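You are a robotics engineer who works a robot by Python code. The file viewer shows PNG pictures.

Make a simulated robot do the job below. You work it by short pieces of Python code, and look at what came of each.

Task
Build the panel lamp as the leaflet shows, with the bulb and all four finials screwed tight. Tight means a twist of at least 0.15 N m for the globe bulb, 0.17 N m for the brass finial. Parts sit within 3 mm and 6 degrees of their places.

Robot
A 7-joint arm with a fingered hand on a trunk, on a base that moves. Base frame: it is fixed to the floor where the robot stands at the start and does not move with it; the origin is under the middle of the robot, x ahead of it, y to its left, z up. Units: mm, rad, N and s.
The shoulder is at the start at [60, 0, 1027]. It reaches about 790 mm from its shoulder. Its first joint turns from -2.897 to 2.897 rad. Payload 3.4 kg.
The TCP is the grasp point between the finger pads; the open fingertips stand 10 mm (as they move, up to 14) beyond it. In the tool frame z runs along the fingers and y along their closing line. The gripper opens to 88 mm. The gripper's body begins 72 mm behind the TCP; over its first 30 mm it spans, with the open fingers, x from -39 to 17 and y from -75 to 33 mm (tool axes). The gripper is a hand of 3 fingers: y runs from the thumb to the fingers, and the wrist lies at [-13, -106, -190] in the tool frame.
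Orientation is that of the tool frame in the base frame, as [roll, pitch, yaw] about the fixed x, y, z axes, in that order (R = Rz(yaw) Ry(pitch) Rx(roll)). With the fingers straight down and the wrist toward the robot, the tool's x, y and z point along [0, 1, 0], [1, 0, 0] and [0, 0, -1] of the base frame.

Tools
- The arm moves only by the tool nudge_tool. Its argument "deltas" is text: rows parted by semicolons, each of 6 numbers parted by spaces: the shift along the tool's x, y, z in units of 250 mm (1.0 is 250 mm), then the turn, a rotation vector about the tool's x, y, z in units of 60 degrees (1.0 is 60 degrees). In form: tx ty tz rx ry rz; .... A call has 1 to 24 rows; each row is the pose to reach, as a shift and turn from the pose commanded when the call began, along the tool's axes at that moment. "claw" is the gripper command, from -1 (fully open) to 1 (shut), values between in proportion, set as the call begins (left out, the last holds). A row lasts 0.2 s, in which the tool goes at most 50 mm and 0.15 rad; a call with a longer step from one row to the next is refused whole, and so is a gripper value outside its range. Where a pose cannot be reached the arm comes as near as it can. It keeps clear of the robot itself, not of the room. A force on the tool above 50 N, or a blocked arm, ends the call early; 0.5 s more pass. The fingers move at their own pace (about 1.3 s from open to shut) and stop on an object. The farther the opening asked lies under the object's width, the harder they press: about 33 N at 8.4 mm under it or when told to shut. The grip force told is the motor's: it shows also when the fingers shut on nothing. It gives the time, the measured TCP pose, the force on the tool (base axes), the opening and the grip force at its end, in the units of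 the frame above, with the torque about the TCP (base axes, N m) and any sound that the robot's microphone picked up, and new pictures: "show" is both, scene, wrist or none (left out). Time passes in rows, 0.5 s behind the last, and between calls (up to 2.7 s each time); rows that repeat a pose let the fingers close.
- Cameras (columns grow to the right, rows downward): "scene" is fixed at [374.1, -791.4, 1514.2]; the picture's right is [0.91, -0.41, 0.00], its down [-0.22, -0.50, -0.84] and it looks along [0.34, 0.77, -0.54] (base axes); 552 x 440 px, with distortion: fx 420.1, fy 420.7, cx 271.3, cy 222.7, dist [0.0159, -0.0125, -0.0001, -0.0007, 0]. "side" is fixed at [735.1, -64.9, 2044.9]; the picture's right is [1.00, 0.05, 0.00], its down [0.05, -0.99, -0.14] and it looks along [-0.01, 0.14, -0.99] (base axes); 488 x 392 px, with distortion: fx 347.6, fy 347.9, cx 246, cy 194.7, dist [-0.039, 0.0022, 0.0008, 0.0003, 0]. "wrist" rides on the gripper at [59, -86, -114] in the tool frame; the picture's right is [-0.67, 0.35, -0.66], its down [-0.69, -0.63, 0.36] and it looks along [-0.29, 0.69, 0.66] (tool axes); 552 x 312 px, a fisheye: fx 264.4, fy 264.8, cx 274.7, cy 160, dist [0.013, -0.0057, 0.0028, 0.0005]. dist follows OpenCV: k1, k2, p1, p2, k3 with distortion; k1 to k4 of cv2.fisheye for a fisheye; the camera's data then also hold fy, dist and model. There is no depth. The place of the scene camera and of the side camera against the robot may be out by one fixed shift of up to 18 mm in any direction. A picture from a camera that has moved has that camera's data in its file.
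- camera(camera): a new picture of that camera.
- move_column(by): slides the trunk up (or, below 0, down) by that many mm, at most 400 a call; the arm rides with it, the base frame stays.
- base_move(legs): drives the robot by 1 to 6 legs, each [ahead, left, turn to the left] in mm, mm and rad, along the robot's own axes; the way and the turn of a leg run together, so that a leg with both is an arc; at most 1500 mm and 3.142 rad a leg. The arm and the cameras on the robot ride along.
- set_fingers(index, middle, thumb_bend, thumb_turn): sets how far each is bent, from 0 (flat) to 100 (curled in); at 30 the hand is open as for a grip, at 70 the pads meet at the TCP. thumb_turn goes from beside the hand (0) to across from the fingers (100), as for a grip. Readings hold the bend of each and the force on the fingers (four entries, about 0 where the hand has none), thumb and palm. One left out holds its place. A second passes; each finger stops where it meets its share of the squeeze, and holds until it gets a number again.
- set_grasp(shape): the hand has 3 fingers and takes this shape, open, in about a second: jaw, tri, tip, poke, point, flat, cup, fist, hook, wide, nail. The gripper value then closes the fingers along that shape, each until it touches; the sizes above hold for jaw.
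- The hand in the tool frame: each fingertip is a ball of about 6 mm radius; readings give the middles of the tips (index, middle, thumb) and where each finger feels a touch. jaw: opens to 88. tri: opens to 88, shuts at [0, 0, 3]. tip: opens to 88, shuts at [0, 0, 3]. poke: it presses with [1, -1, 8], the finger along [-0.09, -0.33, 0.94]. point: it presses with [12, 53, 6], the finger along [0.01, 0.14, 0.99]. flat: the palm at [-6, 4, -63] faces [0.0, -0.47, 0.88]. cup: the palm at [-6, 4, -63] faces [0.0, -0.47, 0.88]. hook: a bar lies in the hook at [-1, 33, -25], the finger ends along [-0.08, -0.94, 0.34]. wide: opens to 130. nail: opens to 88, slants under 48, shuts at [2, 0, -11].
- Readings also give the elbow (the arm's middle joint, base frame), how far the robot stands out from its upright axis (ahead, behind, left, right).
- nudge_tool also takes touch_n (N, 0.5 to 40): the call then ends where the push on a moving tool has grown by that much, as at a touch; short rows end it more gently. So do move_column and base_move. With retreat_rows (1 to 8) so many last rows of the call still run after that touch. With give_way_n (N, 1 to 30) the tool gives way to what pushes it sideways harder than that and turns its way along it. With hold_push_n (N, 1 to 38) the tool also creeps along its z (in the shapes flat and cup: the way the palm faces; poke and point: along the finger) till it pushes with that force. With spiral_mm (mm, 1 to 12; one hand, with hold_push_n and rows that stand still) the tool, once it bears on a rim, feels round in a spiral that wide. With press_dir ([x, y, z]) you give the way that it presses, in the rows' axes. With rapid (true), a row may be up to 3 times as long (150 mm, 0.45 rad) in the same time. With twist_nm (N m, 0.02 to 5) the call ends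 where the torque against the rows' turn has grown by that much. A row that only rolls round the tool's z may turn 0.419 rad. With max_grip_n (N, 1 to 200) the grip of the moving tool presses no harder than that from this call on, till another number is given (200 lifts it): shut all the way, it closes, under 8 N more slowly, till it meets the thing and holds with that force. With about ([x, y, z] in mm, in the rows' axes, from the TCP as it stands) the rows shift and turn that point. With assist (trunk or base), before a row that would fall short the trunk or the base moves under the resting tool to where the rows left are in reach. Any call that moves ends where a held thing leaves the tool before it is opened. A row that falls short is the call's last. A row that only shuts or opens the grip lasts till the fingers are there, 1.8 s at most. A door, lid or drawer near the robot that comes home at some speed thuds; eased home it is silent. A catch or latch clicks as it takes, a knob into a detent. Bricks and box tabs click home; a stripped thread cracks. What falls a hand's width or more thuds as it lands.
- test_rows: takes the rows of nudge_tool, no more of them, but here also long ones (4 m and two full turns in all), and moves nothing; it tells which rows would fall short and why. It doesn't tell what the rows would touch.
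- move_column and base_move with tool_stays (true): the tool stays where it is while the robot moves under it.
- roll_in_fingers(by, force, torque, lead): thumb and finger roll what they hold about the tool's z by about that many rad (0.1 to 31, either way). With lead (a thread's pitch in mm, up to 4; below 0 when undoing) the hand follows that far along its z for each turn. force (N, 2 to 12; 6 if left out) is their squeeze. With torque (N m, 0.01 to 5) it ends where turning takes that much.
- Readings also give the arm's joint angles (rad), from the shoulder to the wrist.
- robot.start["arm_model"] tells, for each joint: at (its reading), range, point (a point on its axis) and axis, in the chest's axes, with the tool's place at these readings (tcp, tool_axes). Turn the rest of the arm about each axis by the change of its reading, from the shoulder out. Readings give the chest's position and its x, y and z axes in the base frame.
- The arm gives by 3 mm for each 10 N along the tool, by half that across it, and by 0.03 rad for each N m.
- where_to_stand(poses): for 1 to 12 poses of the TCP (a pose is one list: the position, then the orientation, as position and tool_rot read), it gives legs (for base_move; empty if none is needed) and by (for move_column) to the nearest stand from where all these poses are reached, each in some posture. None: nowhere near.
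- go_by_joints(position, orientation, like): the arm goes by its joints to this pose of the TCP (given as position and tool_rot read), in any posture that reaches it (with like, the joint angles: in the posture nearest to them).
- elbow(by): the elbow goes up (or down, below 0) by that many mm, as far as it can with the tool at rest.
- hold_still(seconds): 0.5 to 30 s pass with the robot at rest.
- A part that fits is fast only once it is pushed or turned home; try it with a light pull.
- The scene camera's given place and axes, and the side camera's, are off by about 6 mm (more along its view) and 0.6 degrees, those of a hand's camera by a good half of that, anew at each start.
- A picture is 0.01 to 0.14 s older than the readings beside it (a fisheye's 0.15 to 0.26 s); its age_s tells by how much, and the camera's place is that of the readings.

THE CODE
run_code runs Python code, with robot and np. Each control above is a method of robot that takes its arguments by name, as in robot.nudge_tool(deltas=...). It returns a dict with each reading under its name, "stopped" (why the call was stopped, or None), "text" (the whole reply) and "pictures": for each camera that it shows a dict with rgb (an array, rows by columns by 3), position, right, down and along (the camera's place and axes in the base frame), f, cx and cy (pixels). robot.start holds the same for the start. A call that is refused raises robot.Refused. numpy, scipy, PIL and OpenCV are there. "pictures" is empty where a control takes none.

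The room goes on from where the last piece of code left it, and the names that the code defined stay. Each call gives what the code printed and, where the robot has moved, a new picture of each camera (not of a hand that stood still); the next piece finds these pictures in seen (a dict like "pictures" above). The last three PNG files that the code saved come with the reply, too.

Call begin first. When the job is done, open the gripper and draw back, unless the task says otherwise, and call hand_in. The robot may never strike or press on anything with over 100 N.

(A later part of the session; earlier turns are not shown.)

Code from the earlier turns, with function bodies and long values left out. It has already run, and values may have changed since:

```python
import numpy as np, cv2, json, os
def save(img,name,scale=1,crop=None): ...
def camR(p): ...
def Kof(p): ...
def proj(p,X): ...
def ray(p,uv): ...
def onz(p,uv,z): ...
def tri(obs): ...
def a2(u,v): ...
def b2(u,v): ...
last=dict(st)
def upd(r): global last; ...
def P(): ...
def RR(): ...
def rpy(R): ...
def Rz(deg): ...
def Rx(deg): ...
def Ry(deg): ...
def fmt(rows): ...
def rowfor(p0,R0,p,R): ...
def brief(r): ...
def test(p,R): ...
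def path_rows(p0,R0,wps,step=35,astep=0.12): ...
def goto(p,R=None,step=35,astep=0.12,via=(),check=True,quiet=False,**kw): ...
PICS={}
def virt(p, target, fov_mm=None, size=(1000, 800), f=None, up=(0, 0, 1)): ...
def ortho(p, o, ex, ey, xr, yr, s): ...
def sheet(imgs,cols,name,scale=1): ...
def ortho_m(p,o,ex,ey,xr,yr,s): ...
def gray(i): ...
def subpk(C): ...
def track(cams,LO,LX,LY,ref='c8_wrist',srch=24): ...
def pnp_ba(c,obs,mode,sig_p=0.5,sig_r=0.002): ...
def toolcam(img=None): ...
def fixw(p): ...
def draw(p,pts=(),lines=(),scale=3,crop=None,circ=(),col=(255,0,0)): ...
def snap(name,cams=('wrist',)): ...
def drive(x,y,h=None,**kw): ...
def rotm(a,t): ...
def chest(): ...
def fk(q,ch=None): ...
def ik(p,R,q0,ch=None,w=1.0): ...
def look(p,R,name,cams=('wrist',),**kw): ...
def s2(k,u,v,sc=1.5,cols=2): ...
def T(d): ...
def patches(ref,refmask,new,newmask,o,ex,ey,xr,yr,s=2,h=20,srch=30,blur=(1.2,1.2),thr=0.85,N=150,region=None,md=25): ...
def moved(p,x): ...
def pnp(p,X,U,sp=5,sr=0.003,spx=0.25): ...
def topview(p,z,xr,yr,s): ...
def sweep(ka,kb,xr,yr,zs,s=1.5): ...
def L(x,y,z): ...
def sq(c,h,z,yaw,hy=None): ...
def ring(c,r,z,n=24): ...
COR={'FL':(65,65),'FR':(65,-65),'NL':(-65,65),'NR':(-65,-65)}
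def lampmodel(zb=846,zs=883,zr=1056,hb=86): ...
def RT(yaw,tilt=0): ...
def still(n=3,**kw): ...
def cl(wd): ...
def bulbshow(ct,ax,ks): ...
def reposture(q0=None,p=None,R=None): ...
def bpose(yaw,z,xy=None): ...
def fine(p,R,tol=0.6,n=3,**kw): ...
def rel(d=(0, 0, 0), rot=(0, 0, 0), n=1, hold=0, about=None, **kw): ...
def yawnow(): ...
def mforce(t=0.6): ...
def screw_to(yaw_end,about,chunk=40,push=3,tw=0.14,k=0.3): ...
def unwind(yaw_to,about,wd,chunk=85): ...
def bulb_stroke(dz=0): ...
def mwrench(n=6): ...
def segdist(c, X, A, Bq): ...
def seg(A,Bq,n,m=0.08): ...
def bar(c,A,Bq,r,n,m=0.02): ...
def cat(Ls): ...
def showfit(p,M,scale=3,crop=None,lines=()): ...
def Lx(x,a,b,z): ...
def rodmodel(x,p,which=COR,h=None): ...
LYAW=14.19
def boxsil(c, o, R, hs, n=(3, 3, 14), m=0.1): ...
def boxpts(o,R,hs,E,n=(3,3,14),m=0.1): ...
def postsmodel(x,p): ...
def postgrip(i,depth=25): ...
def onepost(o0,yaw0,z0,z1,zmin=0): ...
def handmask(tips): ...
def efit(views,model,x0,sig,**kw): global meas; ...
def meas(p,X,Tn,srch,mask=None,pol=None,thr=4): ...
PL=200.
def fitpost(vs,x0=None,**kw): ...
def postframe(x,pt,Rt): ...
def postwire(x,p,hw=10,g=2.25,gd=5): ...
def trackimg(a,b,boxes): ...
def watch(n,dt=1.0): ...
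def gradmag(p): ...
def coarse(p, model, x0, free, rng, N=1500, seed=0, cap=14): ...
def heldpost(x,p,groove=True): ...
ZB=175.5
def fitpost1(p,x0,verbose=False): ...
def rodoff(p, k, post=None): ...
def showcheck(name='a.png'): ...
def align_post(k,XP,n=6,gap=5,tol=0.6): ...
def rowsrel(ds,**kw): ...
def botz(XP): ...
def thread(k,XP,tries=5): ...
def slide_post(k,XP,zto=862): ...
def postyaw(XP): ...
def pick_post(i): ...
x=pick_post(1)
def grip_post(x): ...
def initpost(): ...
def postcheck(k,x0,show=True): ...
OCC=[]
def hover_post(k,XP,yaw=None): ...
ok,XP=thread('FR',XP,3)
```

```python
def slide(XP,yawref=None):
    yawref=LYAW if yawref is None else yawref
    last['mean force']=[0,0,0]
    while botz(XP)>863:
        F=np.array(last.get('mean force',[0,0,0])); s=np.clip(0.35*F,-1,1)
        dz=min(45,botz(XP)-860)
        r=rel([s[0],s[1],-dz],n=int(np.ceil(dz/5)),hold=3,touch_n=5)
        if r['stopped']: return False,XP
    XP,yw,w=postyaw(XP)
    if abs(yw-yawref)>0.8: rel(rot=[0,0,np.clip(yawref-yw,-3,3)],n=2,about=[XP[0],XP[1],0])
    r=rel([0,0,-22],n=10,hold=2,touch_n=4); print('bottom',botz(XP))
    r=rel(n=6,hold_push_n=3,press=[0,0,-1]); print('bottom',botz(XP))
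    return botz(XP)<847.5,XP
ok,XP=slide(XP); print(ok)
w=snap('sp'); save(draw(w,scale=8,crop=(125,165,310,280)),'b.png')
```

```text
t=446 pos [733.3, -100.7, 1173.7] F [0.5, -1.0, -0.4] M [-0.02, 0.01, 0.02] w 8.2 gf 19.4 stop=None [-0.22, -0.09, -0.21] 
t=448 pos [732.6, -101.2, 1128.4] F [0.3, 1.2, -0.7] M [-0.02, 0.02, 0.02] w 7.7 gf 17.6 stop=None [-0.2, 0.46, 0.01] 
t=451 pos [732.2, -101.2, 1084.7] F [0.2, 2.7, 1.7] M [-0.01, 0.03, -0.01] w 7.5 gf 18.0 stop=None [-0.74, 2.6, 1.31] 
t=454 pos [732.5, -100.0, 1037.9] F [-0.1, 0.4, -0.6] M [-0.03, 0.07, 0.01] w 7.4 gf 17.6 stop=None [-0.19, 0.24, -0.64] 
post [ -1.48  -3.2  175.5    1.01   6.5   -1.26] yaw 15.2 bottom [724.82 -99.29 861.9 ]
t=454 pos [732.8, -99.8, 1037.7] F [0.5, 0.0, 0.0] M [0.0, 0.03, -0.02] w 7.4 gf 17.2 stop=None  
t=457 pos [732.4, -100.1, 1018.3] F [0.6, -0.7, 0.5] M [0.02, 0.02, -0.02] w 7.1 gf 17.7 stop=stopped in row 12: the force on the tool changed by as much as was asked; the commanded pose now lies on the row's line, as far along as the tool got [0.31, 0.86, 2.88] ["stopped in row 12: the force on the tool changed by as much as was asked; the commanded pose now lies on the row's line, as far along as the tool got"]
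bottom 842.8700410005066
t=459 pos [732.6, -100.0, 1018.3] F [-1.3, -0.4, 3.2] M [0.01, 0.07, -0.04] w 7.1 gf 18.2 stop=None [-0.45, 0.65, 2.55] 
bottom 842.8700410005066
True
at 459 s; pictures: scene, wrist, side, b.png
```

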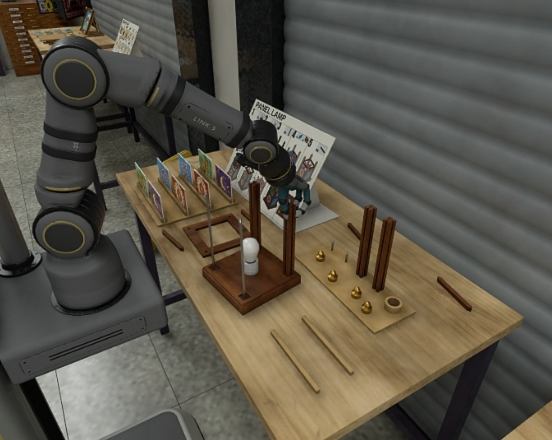

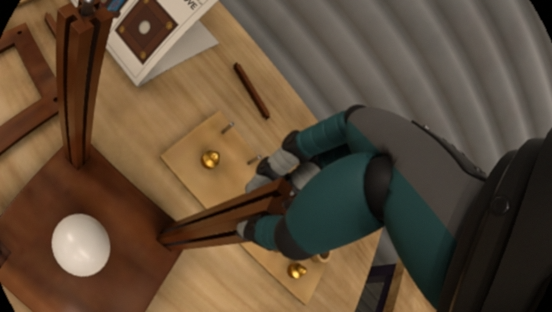

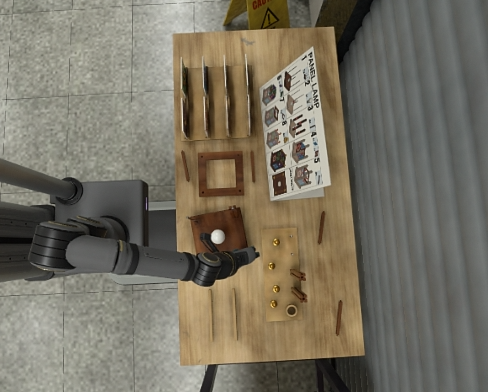

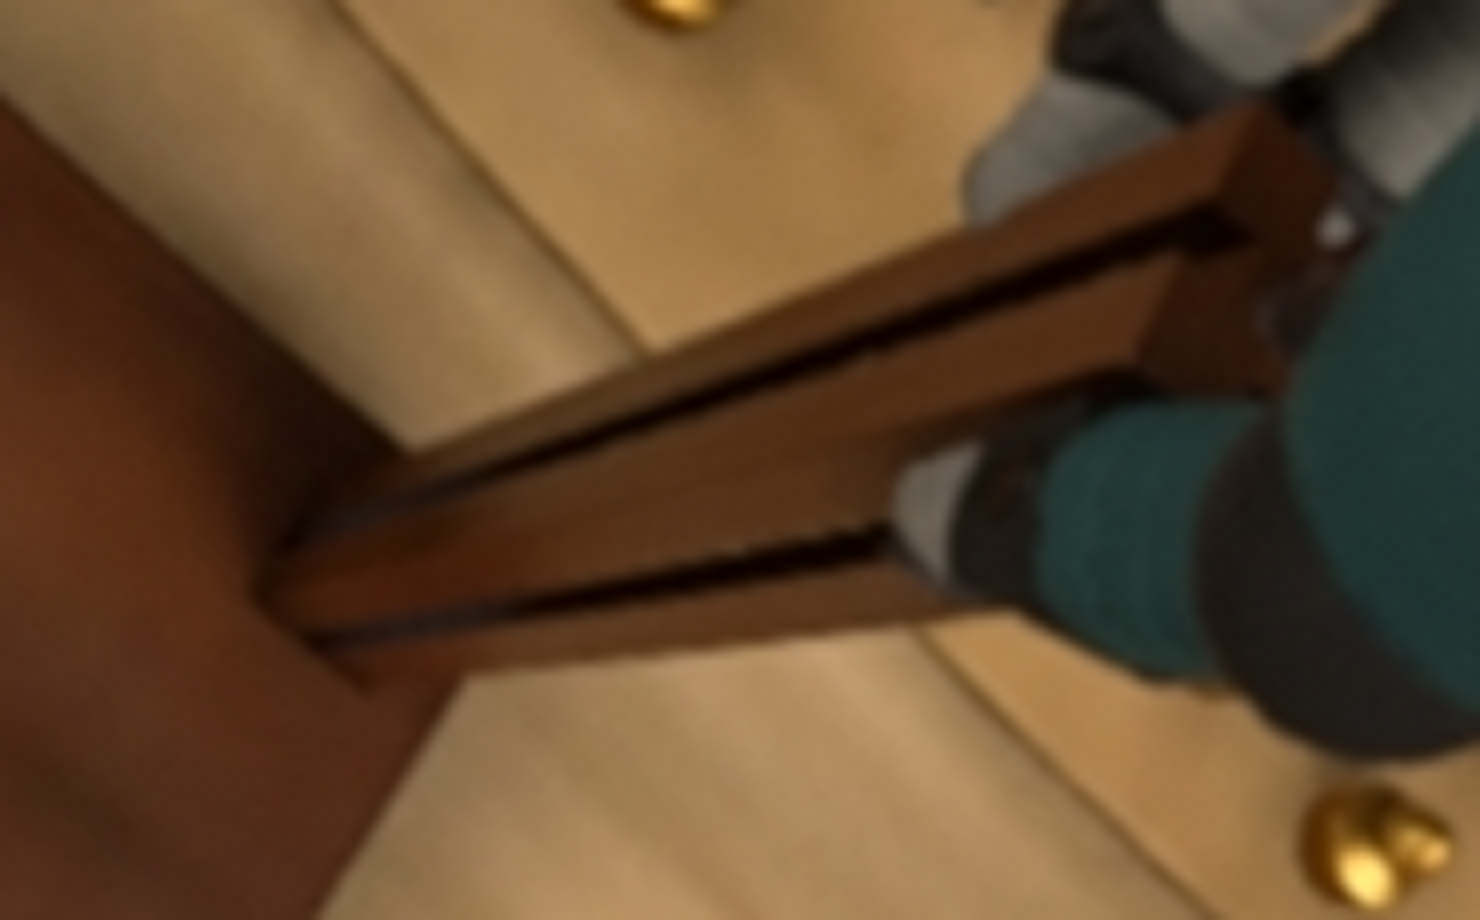

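```python
def release_post():
    rel([0,0,0.8]); still(4,claw=cl(50))
    goto(P()+[-2,0,80],RR(),step=15,touch_n=3)
release_post()
x=pick_post(2)
grip_post(x)
rel([0,0,12],n=3); print(mforce(),last['finger forces'])
assert last['finger forces'][4]>3
rel([0,0,50],n=7)
goto([850,-120,1160],RT(8),step=25)
goto([790,-20,1270],RT(LYAW),step=25)
XP=initpost()
```

```text
t=459 pos [732.6, -100.0, 1018.3] F [-0.5, 0.2, 2.1] M [-0.01, 0.04, -0.02] w 7.1 gf 17.4 stop=None  
t=465 pos [731.7, -99.8, 1097.6] F [0.0, 0.8, 0.0] M [0.0, 0.0, 0.0] w 50.8 gf 0.0 stop=None err [ 1.5  0.7 -0.7] 0.002
t=466 pos [903.6, -159.2, 1099.5] F [-0.5, 0.3, 0.7] M [-0.01, -0.03, 0.03] w 50.8 gf 0.1 stop=None err [-0.7 -2.1  0.5] 0.002
t=471 pos [904.9, -156.3, 999.2] F [0.3, 0.0, 0.1] M [-0.02, 0.02, -0.01] w 50.8 gf 0.0 stop=None err [0.6 0.8 0.2] 0.006
fit [ -1.87  -0.47 171.13  -0.69] +- [0.27 0.45 1.9  0.52] n 97 med 0.13 px
t=472 pos [905.0, -156.9, 999.5] F [0.1, -0.1, -0.4] M [0.01, 0.01, -0.01] w 50.8 gf 0.0 stop=None  
t=475 pos [904.8, -157.0, 999.2] F [0.2, 0.2, -0.1] M [-0.02, 0.09, -0.03] w 8.1 gf 18.9 stop=None [[6.9, 10.9, 1.7], [-9.0, 9.6, -0.1], [2.1, -10.8, 2.8]] [9.0, 7.7, 0.1, 0.0, 21.2, 0.0] [67.0, 69.0, 66.0, 100.0]
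t=477 pos [905.5, -156.3, 1010.4] F [-0.1, 0.2, 0.2] M [0.0, 0.06, -0.03] w 8.1 gf 19.5 stop=None  
[-0.11  0.2  -0.33] [9.0, 7.6, 0.0, 0.0, 21.5, 0.0]
t=479 pos [904.9, -156.6, 1060.9] F [-1.3, 0.8, -0.7] M [0.01, 0.01, 0.01] w 7.6 gf 17.7 stop=None  
t=480 pos [850.7, -120.2, 1162.3] F [-0.2, -1.0, 0.8] M [-0.02, -0.02, -0.01] w 7.4 gf 15.8 stop=None err [ 0.7 -0.2  2.3] 0.003
t=482 pos [787.2, -19.8, 1268.4] F [-1.5, 0.7, -0.5] M [-0.01, 0.02, 0.02] w 7.4 gf 15.8 stop=None err [-2.8  0.2 -1.6] 0.006
fit [ -2.4   -0.06 175.5    7.32   0.33   0.53] +- [0.58 0.81 0.05 0.44 0.37 0.77] n 68 med 0.36 px
fit [ -2.53   0.07 175.5    7.39   0.32   0.67] +- [0.61 0.83 0.05 0.46 0.38 0.7 ] n 69 med 0.37 px
at 483 s; pictures: scene, wrist, side, b.png
```

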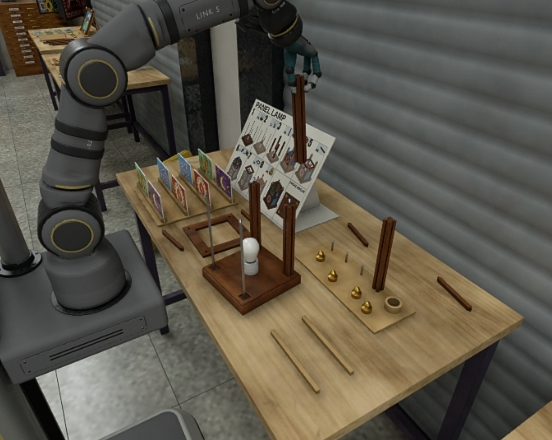

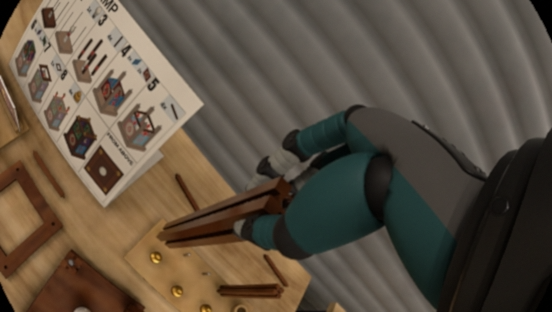

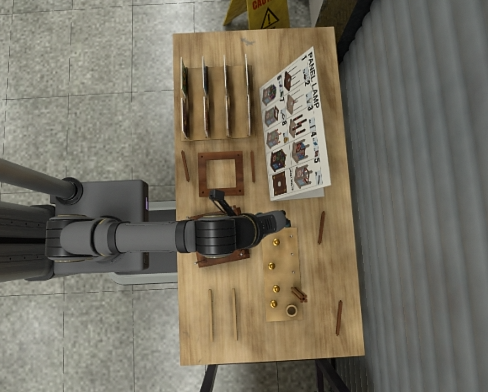

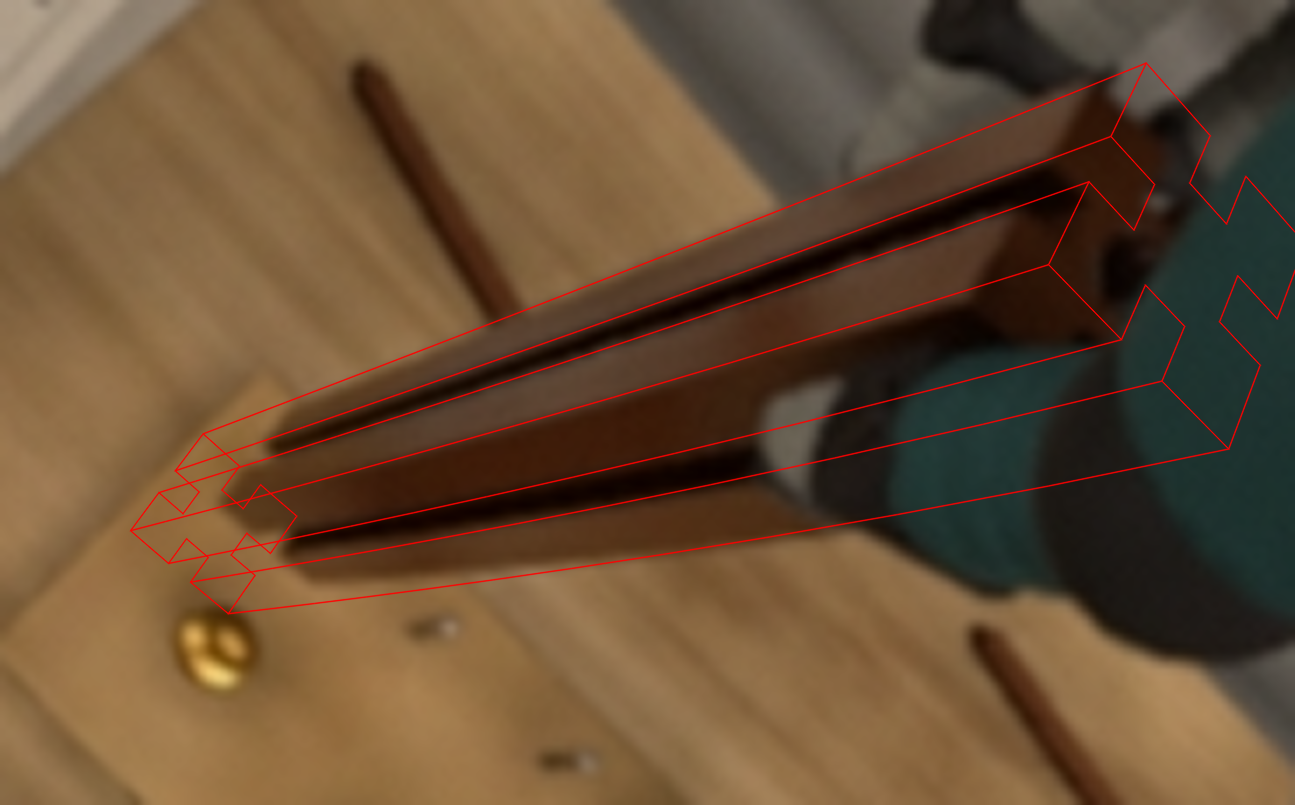

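```python
def initpost():
    upd(robot.hold_still(seconds=0.5)); w=snap('ip'); best=None
    for y0,yb in [(-3,-6),(-3,2),(-3,8),(-4,14),(-4,20)]:
        x=np.array([0,y0,ZB,-1,yb,0.])
        for i in range(2): x,_,Ms=fitpost1(w,x)
        sc=(Ms[0][3]*Ms[0][2]*(np.abs(((proj(w,heldpost(x,w)[0])-Ms[0][0])*Ms[0][1]).sum(1))<0.5)).sum()
        if best is None or sc>best[0]: best=(sc,x)
    x=best[1]; print(best)
    save(draw(w,lines=postwire(x,w),scale=7,crop=(125,165,310,280)),'b.png'); return x
watch(3)
XP=initpost()
```

```text
[ 0.   -0.01  0.01 -0.01 -0.    0.  ] [[7.3, 8.2, 0.9], [-11.2, 7.8, -0.8], [1.7, -11.7, 3.4]] 15.5 [5.8, 5.7, 0.1, 0.0, 20.0, 0.0] [70.0, 71.0, 65.0, 100.0]
[-0.01 -0.01  0.    0.    0.01 -0.  ] [[7.3, 8.2, 0.9], [-11.2, 7.8, -0.8], [1.7, -11.7, 3.4]] 15.4 [5.8, 5.8, 0.1, 0.0, 19.9, 0.0] [70.0, 71.0, 65.0, 100.0]
[-0.01 -0.    0.02  0.    0.   -0.01] [[7.3, 8.2, 0.9], [-11.2, 7.8, -0.8], [1.7, -11.7, 3.4]] 15.6 [5.9, 5.8, 0.1, 0.0, 20.0, 0.1] [70.0, 71.0, 65.0, 100.0]
(np.float32(87.04637), array([  1.81,  -6.26, 175.5 ,  -1.16,  12.75,   0.79]))
at 486 s; pictures: scene, wrist, side, b.png
```

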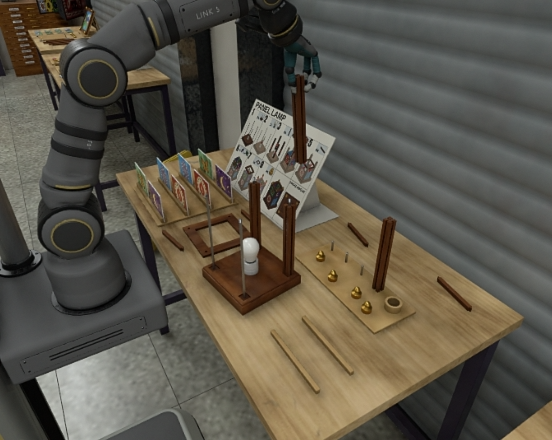

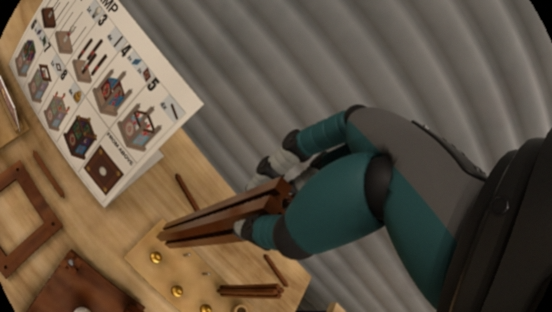

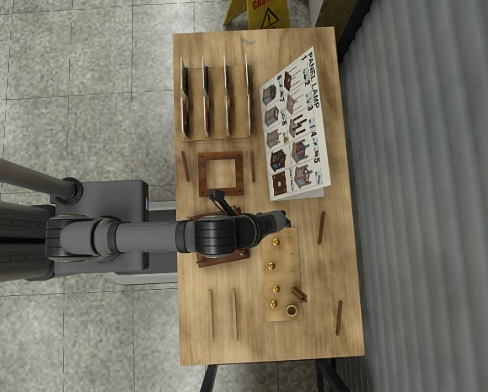

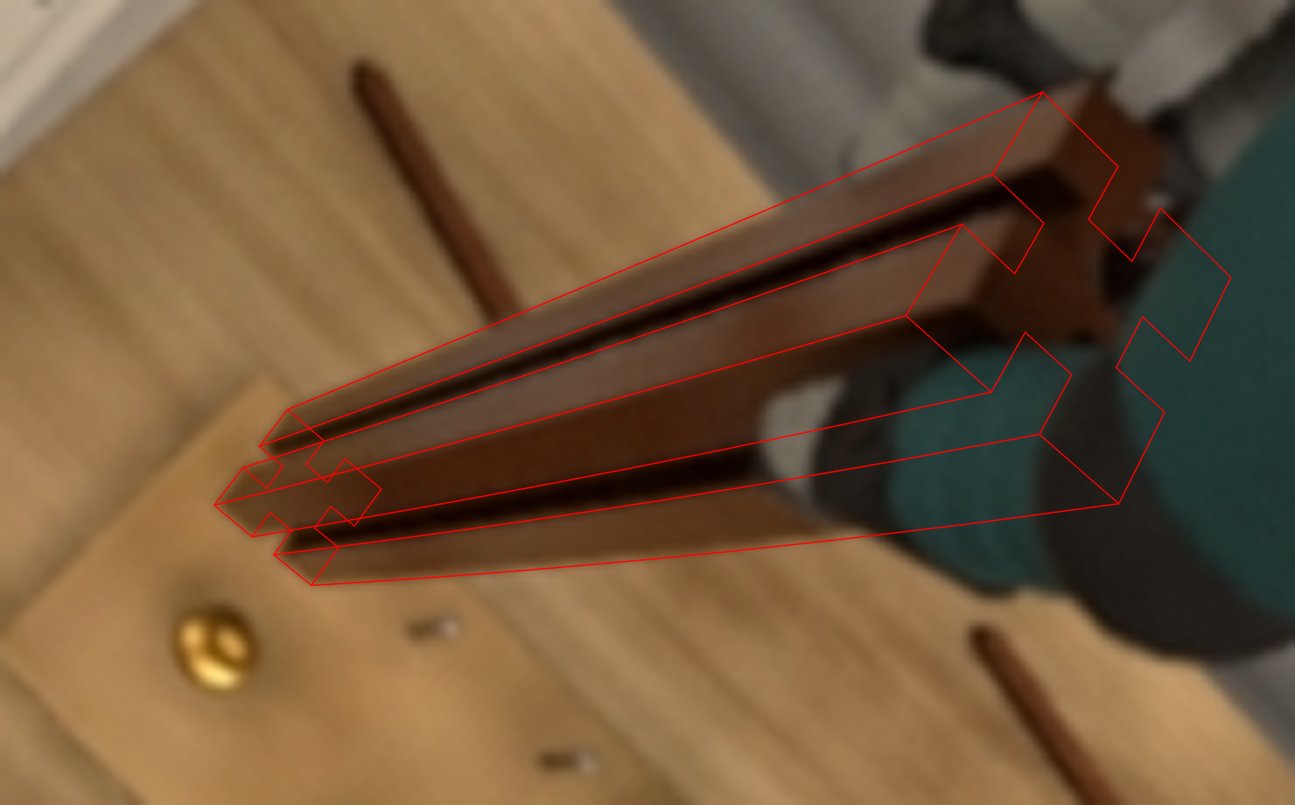

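```python
_heldpost=heldpost
def heldpost(x,p,groove=True):
    X,Tn=_heldpost(x,p,groove)
    if p['model']!='fisheye': return X,Tn
    o,R=postframe(x,p['tcp'],p['R']); z=-PL/2+0.7; Ls=[(X,Tn)]
    for A,Bq in [((9.9,9),(9.9,3.2)),((9.9,-3.2),(9.9,-9)),((9,-9.9),(3.2,-9.9)),((9,9.9),(3.2,9.9))]: Ls.append(seg(o+R@np.r_[A,z],o+R@np.r_[Bq,z],5,0))
    return cat(Ls)
_handmask=handmask
def handmask(tips):
    m=_handmask(tips)
    if OPENMASK is not None: cv2.fillPoly(m,[np.array(OPENMASK)],0)
    return m
OPENMASK=[[255,195],[281,175],[292,180],[284,200],[280,212],[262,210]]
XP=initpost()
OCC=[(L(65,65,850),L(65,65,1045),15),(L(65,-65,850),L(65,-65,1045),15)]
hover_post('NL',XP)
ok,XP=thread('NL',XP,3); print(ok); showcheck()
```

```text
(np.float32(72.00264), array([ -0.9 ,  -2.75, 175.47,  -0.99,  12.7 ,   0.32]))
t=490 pos [572.9, -5.8, 1243.9] F [0.1, 0.2, 0.5] M [0.0, -0.02, -0.01] w 7.2 gf 15.8 stop=None err [-0.2 -0.5 -0. ] 0.010
post [ -0.7   -2.19 175.46  -0.29  11.23  -0.76] need [-0.05  0.79] wrist only [  0.     0.77 -10.83] tilt deg [ 0.75 -0.82] rod pts 50 58 det 0.98
t=491 pos [576.2, -6.6, 1236.4] F [0.2, 0.1, 0.0] M [-0.02, 0.02, 0.02] w 7.2 gf 16.2 stop=None  
post [ -0.7   -2.13 175.46  -0.35  11.11  -0.71] need [ 0.96 -0.24] wrist only [ 0.31  0.05 -3.29] tilt deg [ 0.07 -0.1 ] rod pts 44 57 det 0.99
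t=492 pos [575.9, -7.7, 1236.2] F [-0.1, -1.8, -0.6] M [-0.01, 0.01, -0.01] w 7.2 gf 14.9 stop=None  
post [ -0.72  -2.11 175.45  -0.46  11.29  -0.72] need [-0.4  -0.08] wrist only [-0.67  0.04 -3.62] tilt deg [ 0.01 -0.08] rod pts 46 59 det 0.98
t=494 pos [576.9, -6.9, 1219.3] F [0.1, 0.5, -0.1] M [-0.03, 0.01, -0.01] w 7.2 gf 16.2 stop=None  
bottom z 1043.6
True
at 494 s; pictures: scene, wrist, side, b.png, a.png
```

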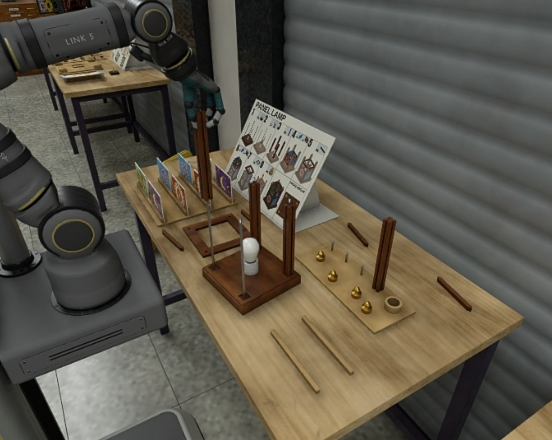

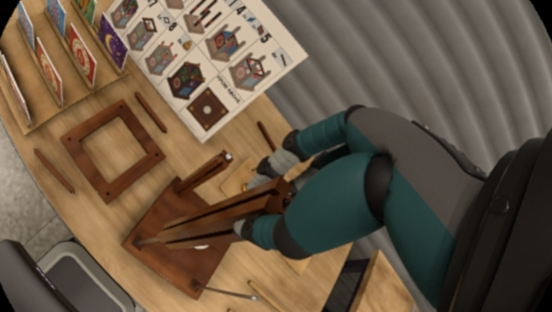

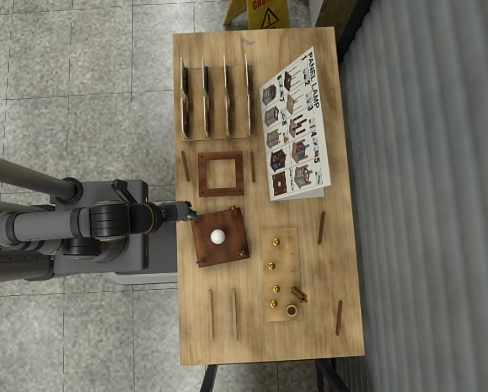

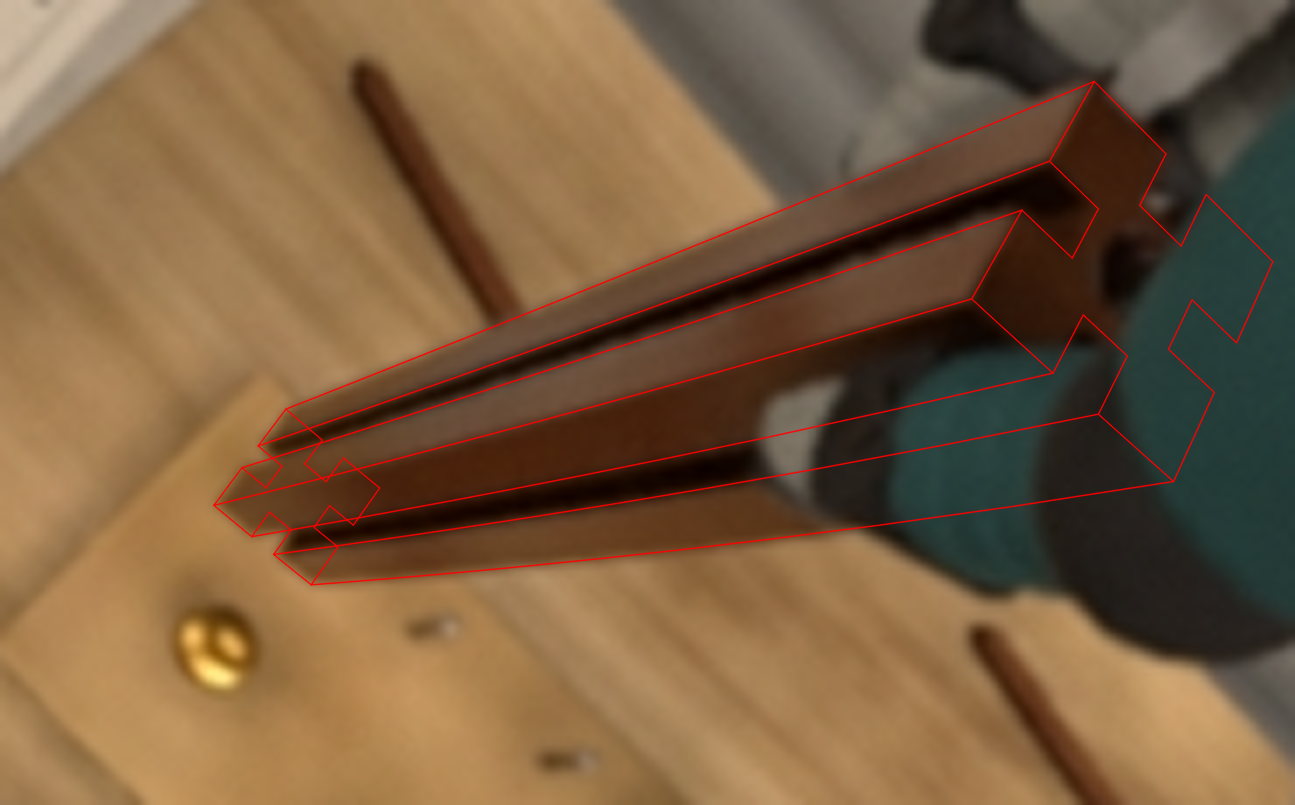

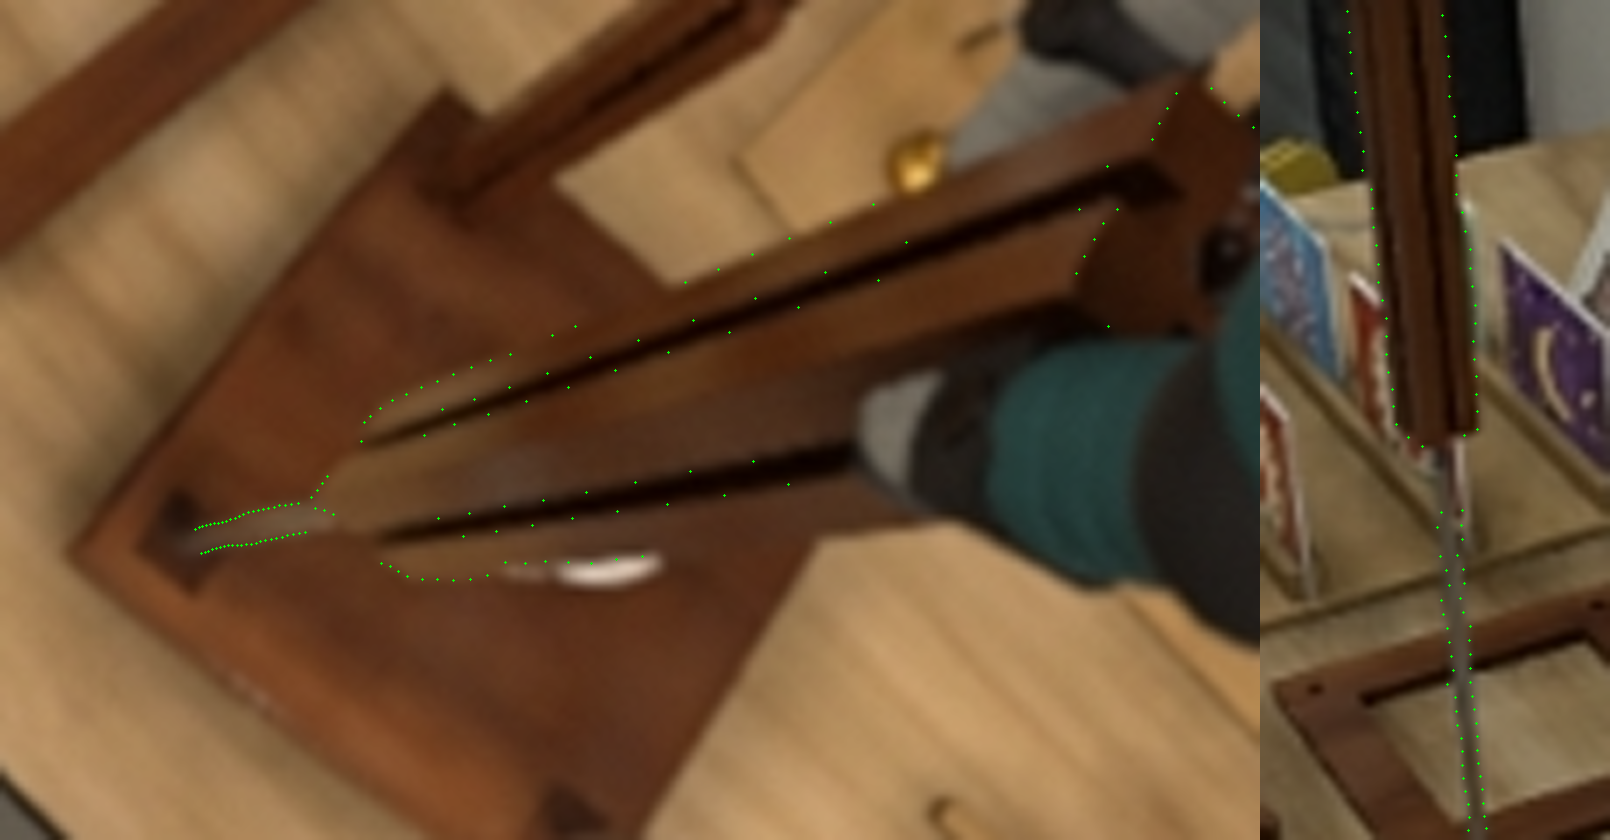

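```python
t=robot.test_rows(deltas=fmt([rowfor(P(),RR(),P()-[0,0,z],RR()) for z in (50,100,150,205)]))['text']; print(t,last['joint angles'])
print(ik(P()-[0,0,205],RR(),np.array(last['joint angles'])))
```

```text
would fall short: row 4 (row 4: joint 4 at its end (1 is at the shoulder); short by 17.0 mm and 0.0 rad; the last pose is in reach with the trunk moved by -50.0 mm; with assist the robot looks for a place from which the rows are in reach)
fingertips at the last pose, as now bent (base frame): [[583.0, 3.0, 1012.0], [587.0, -16.0, 1014.0], [565.0, -8.0, 1012.0]] [0.056, -0.553, 0.089, 2.002, 0.129, 1.145, -0.134]
(array([ 0.21, -0.39,  0.28,  2.52,  0.31,  0.52, -0.31]), np.float64(14.84490271357352))
at 494 s; pictures: scene, wrist, side
```

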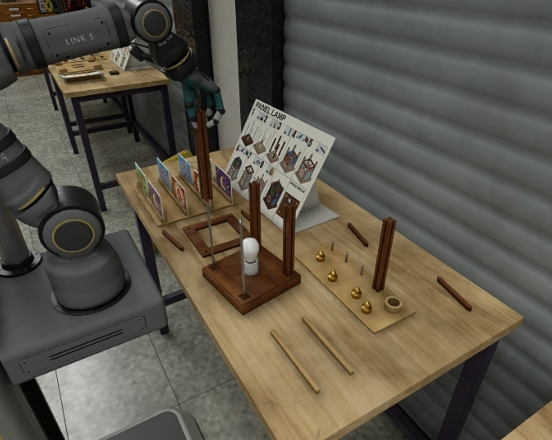

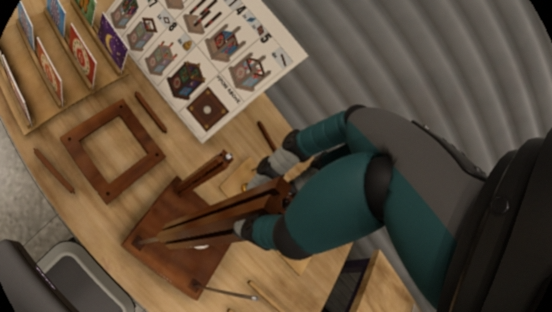

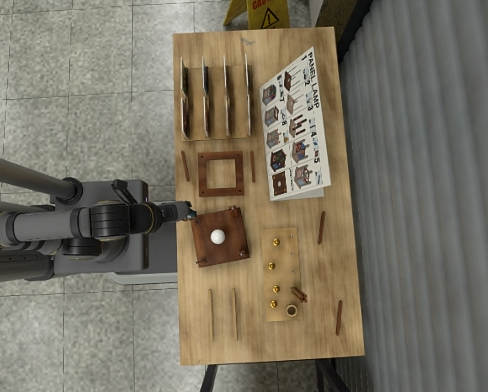

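```python
r=upd(robot.move_column(by=-80,touch_n=5)); print(brief(r),r['chest position'])
assert not r['stopped']
ok,XP=slide(XP); print(ok)
w=snap('sp'); save(draw(w,scale=8,crop=(125,165,310,280)),'b.png')
```

```text
t=500 pos [576.7, -7.1, 1138.4] F [0.2, -0.3, 0.7] M [-0.02, 0.0, 0.01] w 7.2 gf 16.3 stop=None [241.7, -87.5, 1028.0]
t=502 pos [576.9, -5.6, 1092.8] F [-1.1, 1.0, -1.1] M [-0.02, 0.02, -0.03] w 7.1 gf 15.9 stop=None [0.26, -0.46, -0.19] 
t=505 pos [576.2, -7.9, 1049.0] F [-0.7, -0.4, 0.4] M [0.02, 0.0, 0.01] w 7.1 gf 16.5 stop=None [-0.36, 0.76, -0.23] 
t=506 pos [577.1, -7.5, 1035.6] F [0.2, -1.0, -0.5] M [-0.01, -0.03, -0.03] w 7.1 gf 16.2 stop=None [-0.53, -0.27, -0.43] 
post [ -0.26  -3.17 175.44   0.91   8.17  -0.33] yaw 14.6 bottom [568.25  -6.23 859.56]
t=509 pos [576.8, -6.2, 1018.8] F [0.5, 0.6, 0.2] M [-0.01, 0.0, 0.01] w 7.2 gf 17.1 stop=stopped in row 11: the force on the tool changed by as much as was asked; the commanded pose now lies on the row's line, as far along as the tool got  ["stopped in row 11: the force on the tool changed by as much as was asked; the commanded pose now lies on the row's line, as far along as the tool got"]
bottom 843.3776238789667
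t=510 pos [577.0, -6.1, 1018.7] F [0.0, -0.4, 3.6] M [-0.05, 0.02, 0.03] w 7.2 gf 17.1 stop=None [-0.11, -0.22, 2.65] 
bottom 843.2617950621287
True
at 510 s; pictures: scene, wrist, side, b.png
```

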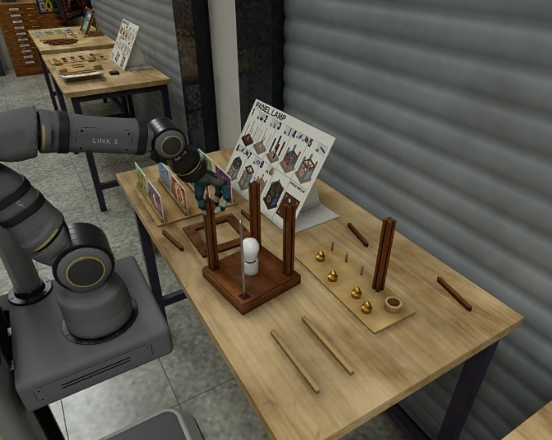

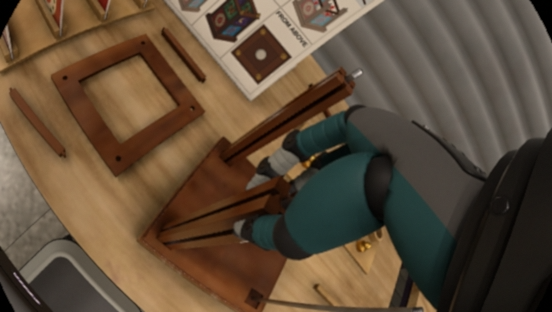

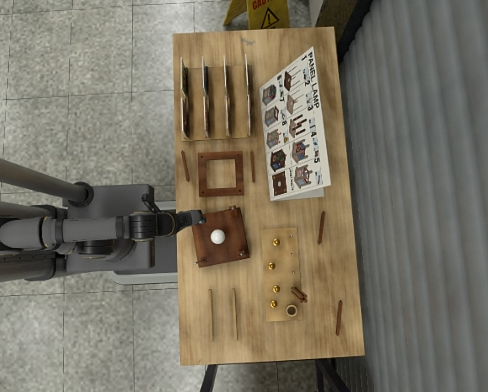

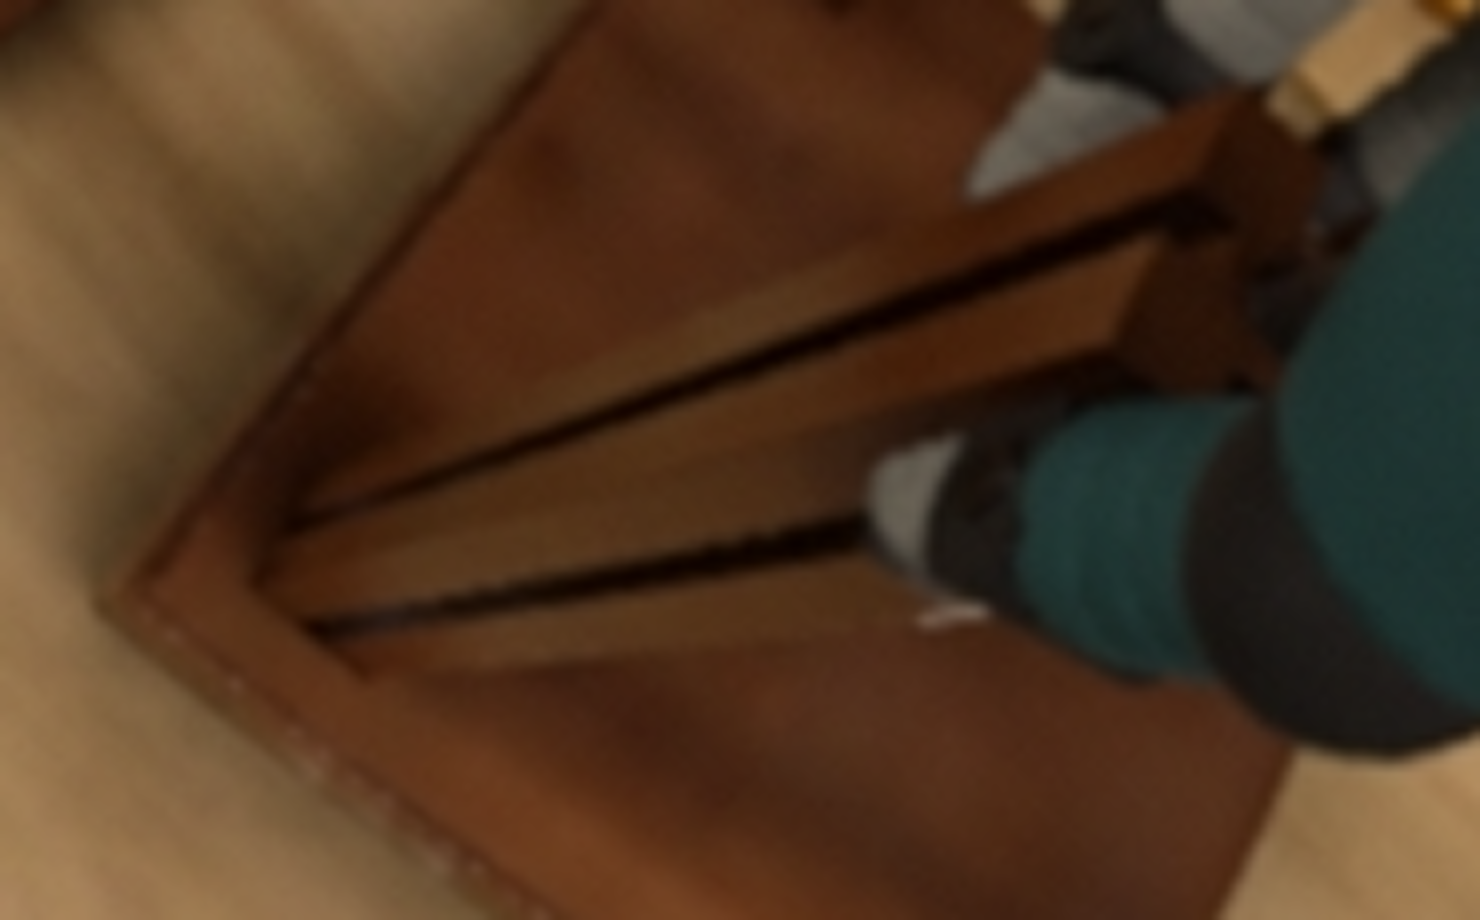

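```python
release_post()
r=upd(robot.move_column(by=80)); print(brief(r))
goto([780,-150,1150],RT(8))
x=pick_post(3)
grip_post(x)
rel([0,0,12],n=3); print(mforce(),last['finger forces'])
assert last['finger forces'][4]>3
rel([0,0,50],n=7)
goto([860,-190,1150],RT(8),step=25)
goto([790,-150,1270],RT(LYAW),step=25)
XP=initpost()
```

```text
t=511 pos [576.9, -6.1, 1018.8] F [-0.3, -0.3, 1.4] M [0.02, -0.03, 0.04] w 7.2 gf 16.5 stop=None  
t=516 pos [573.8, -6.8, 1095.8] F [0.0, 0.7, -0.3] M [-0.04, -0.02, 0.01] w 49.1 gf 0.1 stop=None err [-1.2 -0.8 -2.8] 0.000
t=518 pos [574.8, -5.7, 1175.6] F [1.2, -0.3, 0.3] M [-0.02, 0.01, -0.03] w 49.1 gf 0.0 stop=None
t=520 pos [780.3, -150.3, 1151.5] F [0.5, 0.4, 0.2] M [0.02, 0.01, -0.03] w 49.1 gf 0.0 stop=None err [ 0.3 -0.3  1.5] 0.008
t=522 pos [910.4, -219.2, 1098.9] F [-0.3, 0.1, 0.7] M [0.01, 0.0, -0.01] w 49.1 gf 0.0 stop=None err [ 0.1 -2.4 -0.1] 0.008
t=526 pos [909.5, -215.8, 998.1] F [0.8, -0.9, 0.2] M [-0.02, -0.01, 0.02] w 49.1 gf 0.0 stop=None err [-0.8  1.  -0.9] 0.007
fit [ -2.6    2.71 175.36  -1.36] +- [0.15 0.25 0.48 0.51] n 112 med 0.19 px
t=527 pos [912.8, -216.9, 998.4] F [1.2, 0.9, 0.2] M [-0.01, 0.0, -0.01] w 49.1 gf 0.1 stop=None  
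t=531 pos [912.6, -216.9, 998.1] F [0.0, 0.5, 0.1] M [0.01, 0.07, -0.02] w 8.0 gf 18.7 stop=None [[5.8, 12.0, 0.9], [-7.1, 10.3, -0.1], [2.0, -10.8, 2.1]] [8.1, 8.1, 0.0, 0.0, 20.9, 0.0] [67.0, 69.0, 65.0, 100.0]
t=532 pos [913.0, -216.8, 1011.6] F [-0.6, 0.7, 0.1] M [-0.01, 0.06, -0.01] w 8.0 gf 18.7 stop=None  
[-0.36  0.3  -0.49] [8.3, 8.1, 0.1, 0.1, 20.9, 0.0]
t=534 pos [912.6, -216.6, 1060.4] F [-0.4, 0.0, -0.2] M [0.02, -0.02, 0.02] w 8.0 gf 18.3 stop=None  
t=536 pos [860.2, -190.4, 1151.5] F [1.2, -0.7, -0.5] M [-0.04, 0.01, -0.01] w 8.0 gf 18.2 stop=None err [ 0.2 -0.4  1.5] 0.007
t=538 pos [789.1, -149.3, 1268.5] F [0.4, -0.4, -0.1] M [-0.01, 0.02, 0.02] w 8.0 gf 18.5 stop=None err [-0.9  0.7 -1.5] 0.004
(np.float32(80.252655), array([  1.15,  -3.66, 175.5 ,  -3.16,  10.23,   3.44]))
at 538 s; pictures: scene, wrist, side, b.png
```

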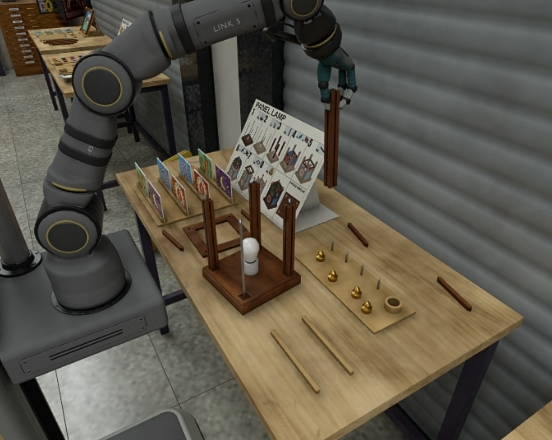

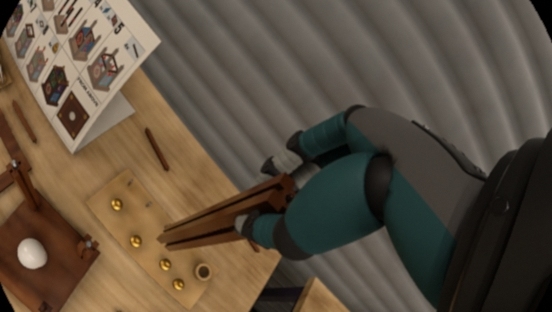

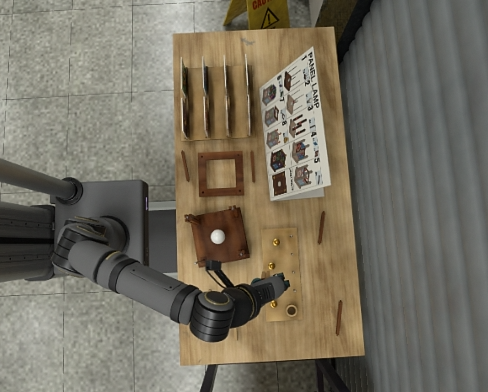

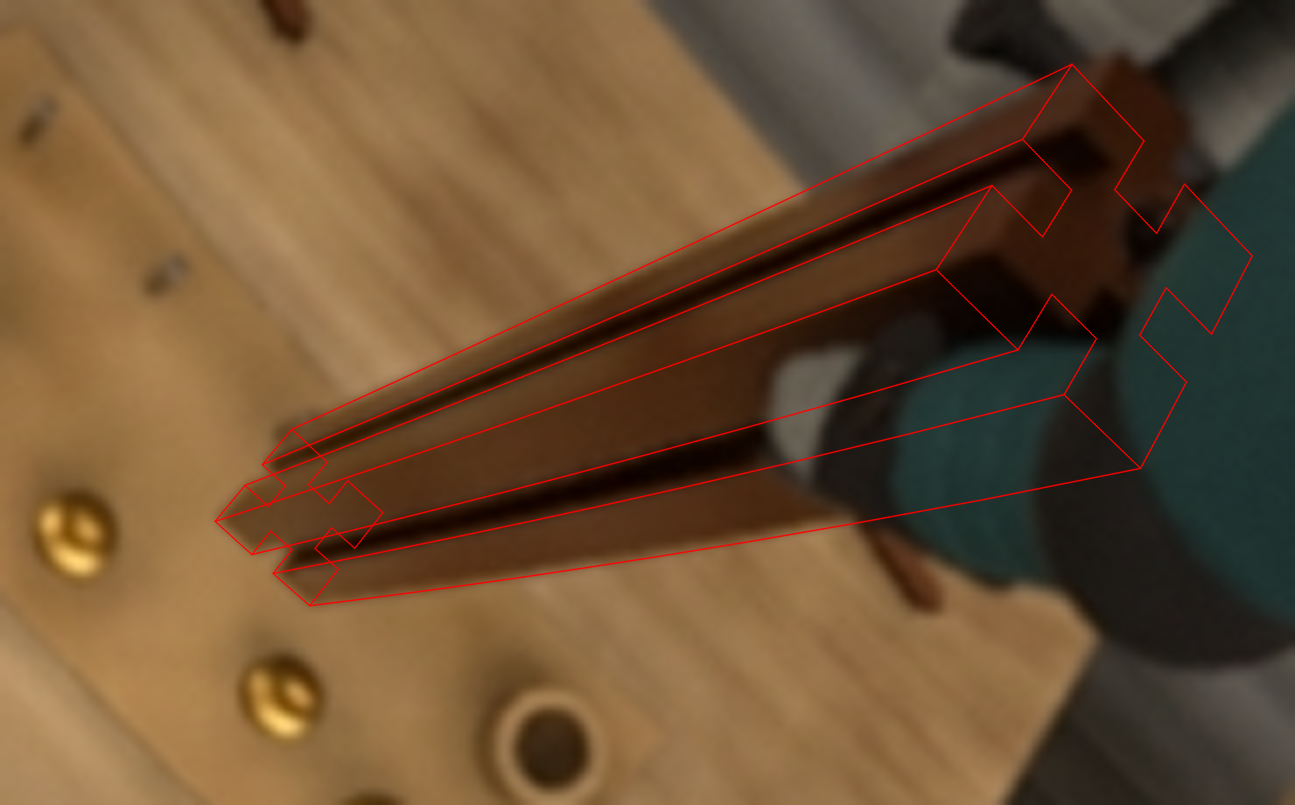

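```python
w=PICS['ip_wrist']; XP=efit([w],heldpost,[-1,-0.3,ZB,-3.2,10.2,2],[1,1,0.05,3,3,1.0],srchs=(1.5,1.0))[0]
def fitpost1(p,x0,verbose=False):
    if p['model']=='fisheye':
        x=coarse(p,heldpost,x0,(0,1,3,4),(1.5,1.5,4,4))
        return efit([p],heldpost,x,[1,1,0.05,3,3,1.0],srchs=(1.5,1.0),verbose=verbose)
    x=coarse(p,heldpost,x0,(0,1,3,4),(2.5,2.5,3,3))
    return efit([p],heldpost,x,[1,1,1,3,3,0.1],srchs=(1.5,1.0),verbose=verbose)
save(draw(w,lines=postwire(XP,w),scale=7,crop=(125,165,310,280)),'b.png')
OCC.append((L(-65,65,850),L(-65,65,1045),15))
hover_post('NR',XP)
ok,XP=thread('NR',XP,3); print(ok); showcheck()
print(robot.test_rows(deltas=fmt([rowfor(P(),RR(),P()-[0,0,z],RR()) for z in (50,100,150,205)]))['text'])
```

```text
fit [ -1.12   0.17 175.49  -3.01  10.08   2.55] +- [0.11 0.14 0.05 0.16 0.2  0.49] n 100 med 0.17 px
t=541 pos [600.6, -134.4, 1242.0] F [-0.5, -0.8, 0.5] M [0.02, 0.0, 0.01] w 8.0 gf 18.4 stop=None err [-1.4 -2.6 -1.8] 0.006
post [ -1.28   0.29 175.48  -3.29  10.57   2.8 ] need [0.92 1.84] wrist only [-0.63  2.32 -9.35] tilt deg [ 0.99 -0.23] rod pts 50 59 det 1.00
t=542 pos [605.4, -132.8, 1238.3] F [1.1, -0.6, -0.5] M [-0.01, 0.01, -0.01] w 8.0 gf 18.8 stop=None  
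post [ -1.25   0.22 175.48  -3.2   10.38   2.8 ] need [-1.41 -0.24] wrist only [-1.96 -0.05 -4.85] tilt deg [0.24 0.12] rod pts 48 59 det 1.00
t=543 pos [604.9, -132.7, 1237.8] F [0.0, 0.7, -0.6] M [0.03, 0.0, -0.02] w 8.0 gf 18.6 stop=None  
post [ -1.29   0.2  175.47  -3.11  10.4    2.97] need [-0.41 -0.53] wrist only [-1.16 -0.27 -4.78] tilt deg [0.31 0.12] rod pts 46 59 det 1.00
t=545 pos [605.5, -132.9, 1219.9] F [0.3, 0.2, -1.4] M [0.02, 0.0, -0.01] w 8.0 gf 18.6 stop=None  
bottom z 1044.1
True
every row is in reach
fingertips at the last pose, as now bent (base frame): [[614.0, -123.0, 1013.0], [617.0, -137.0, 1014.0], [594.0, -134.0, 1013.0]]
at 545 s; pictures: scene, wrist, side, b.png, a.png
```

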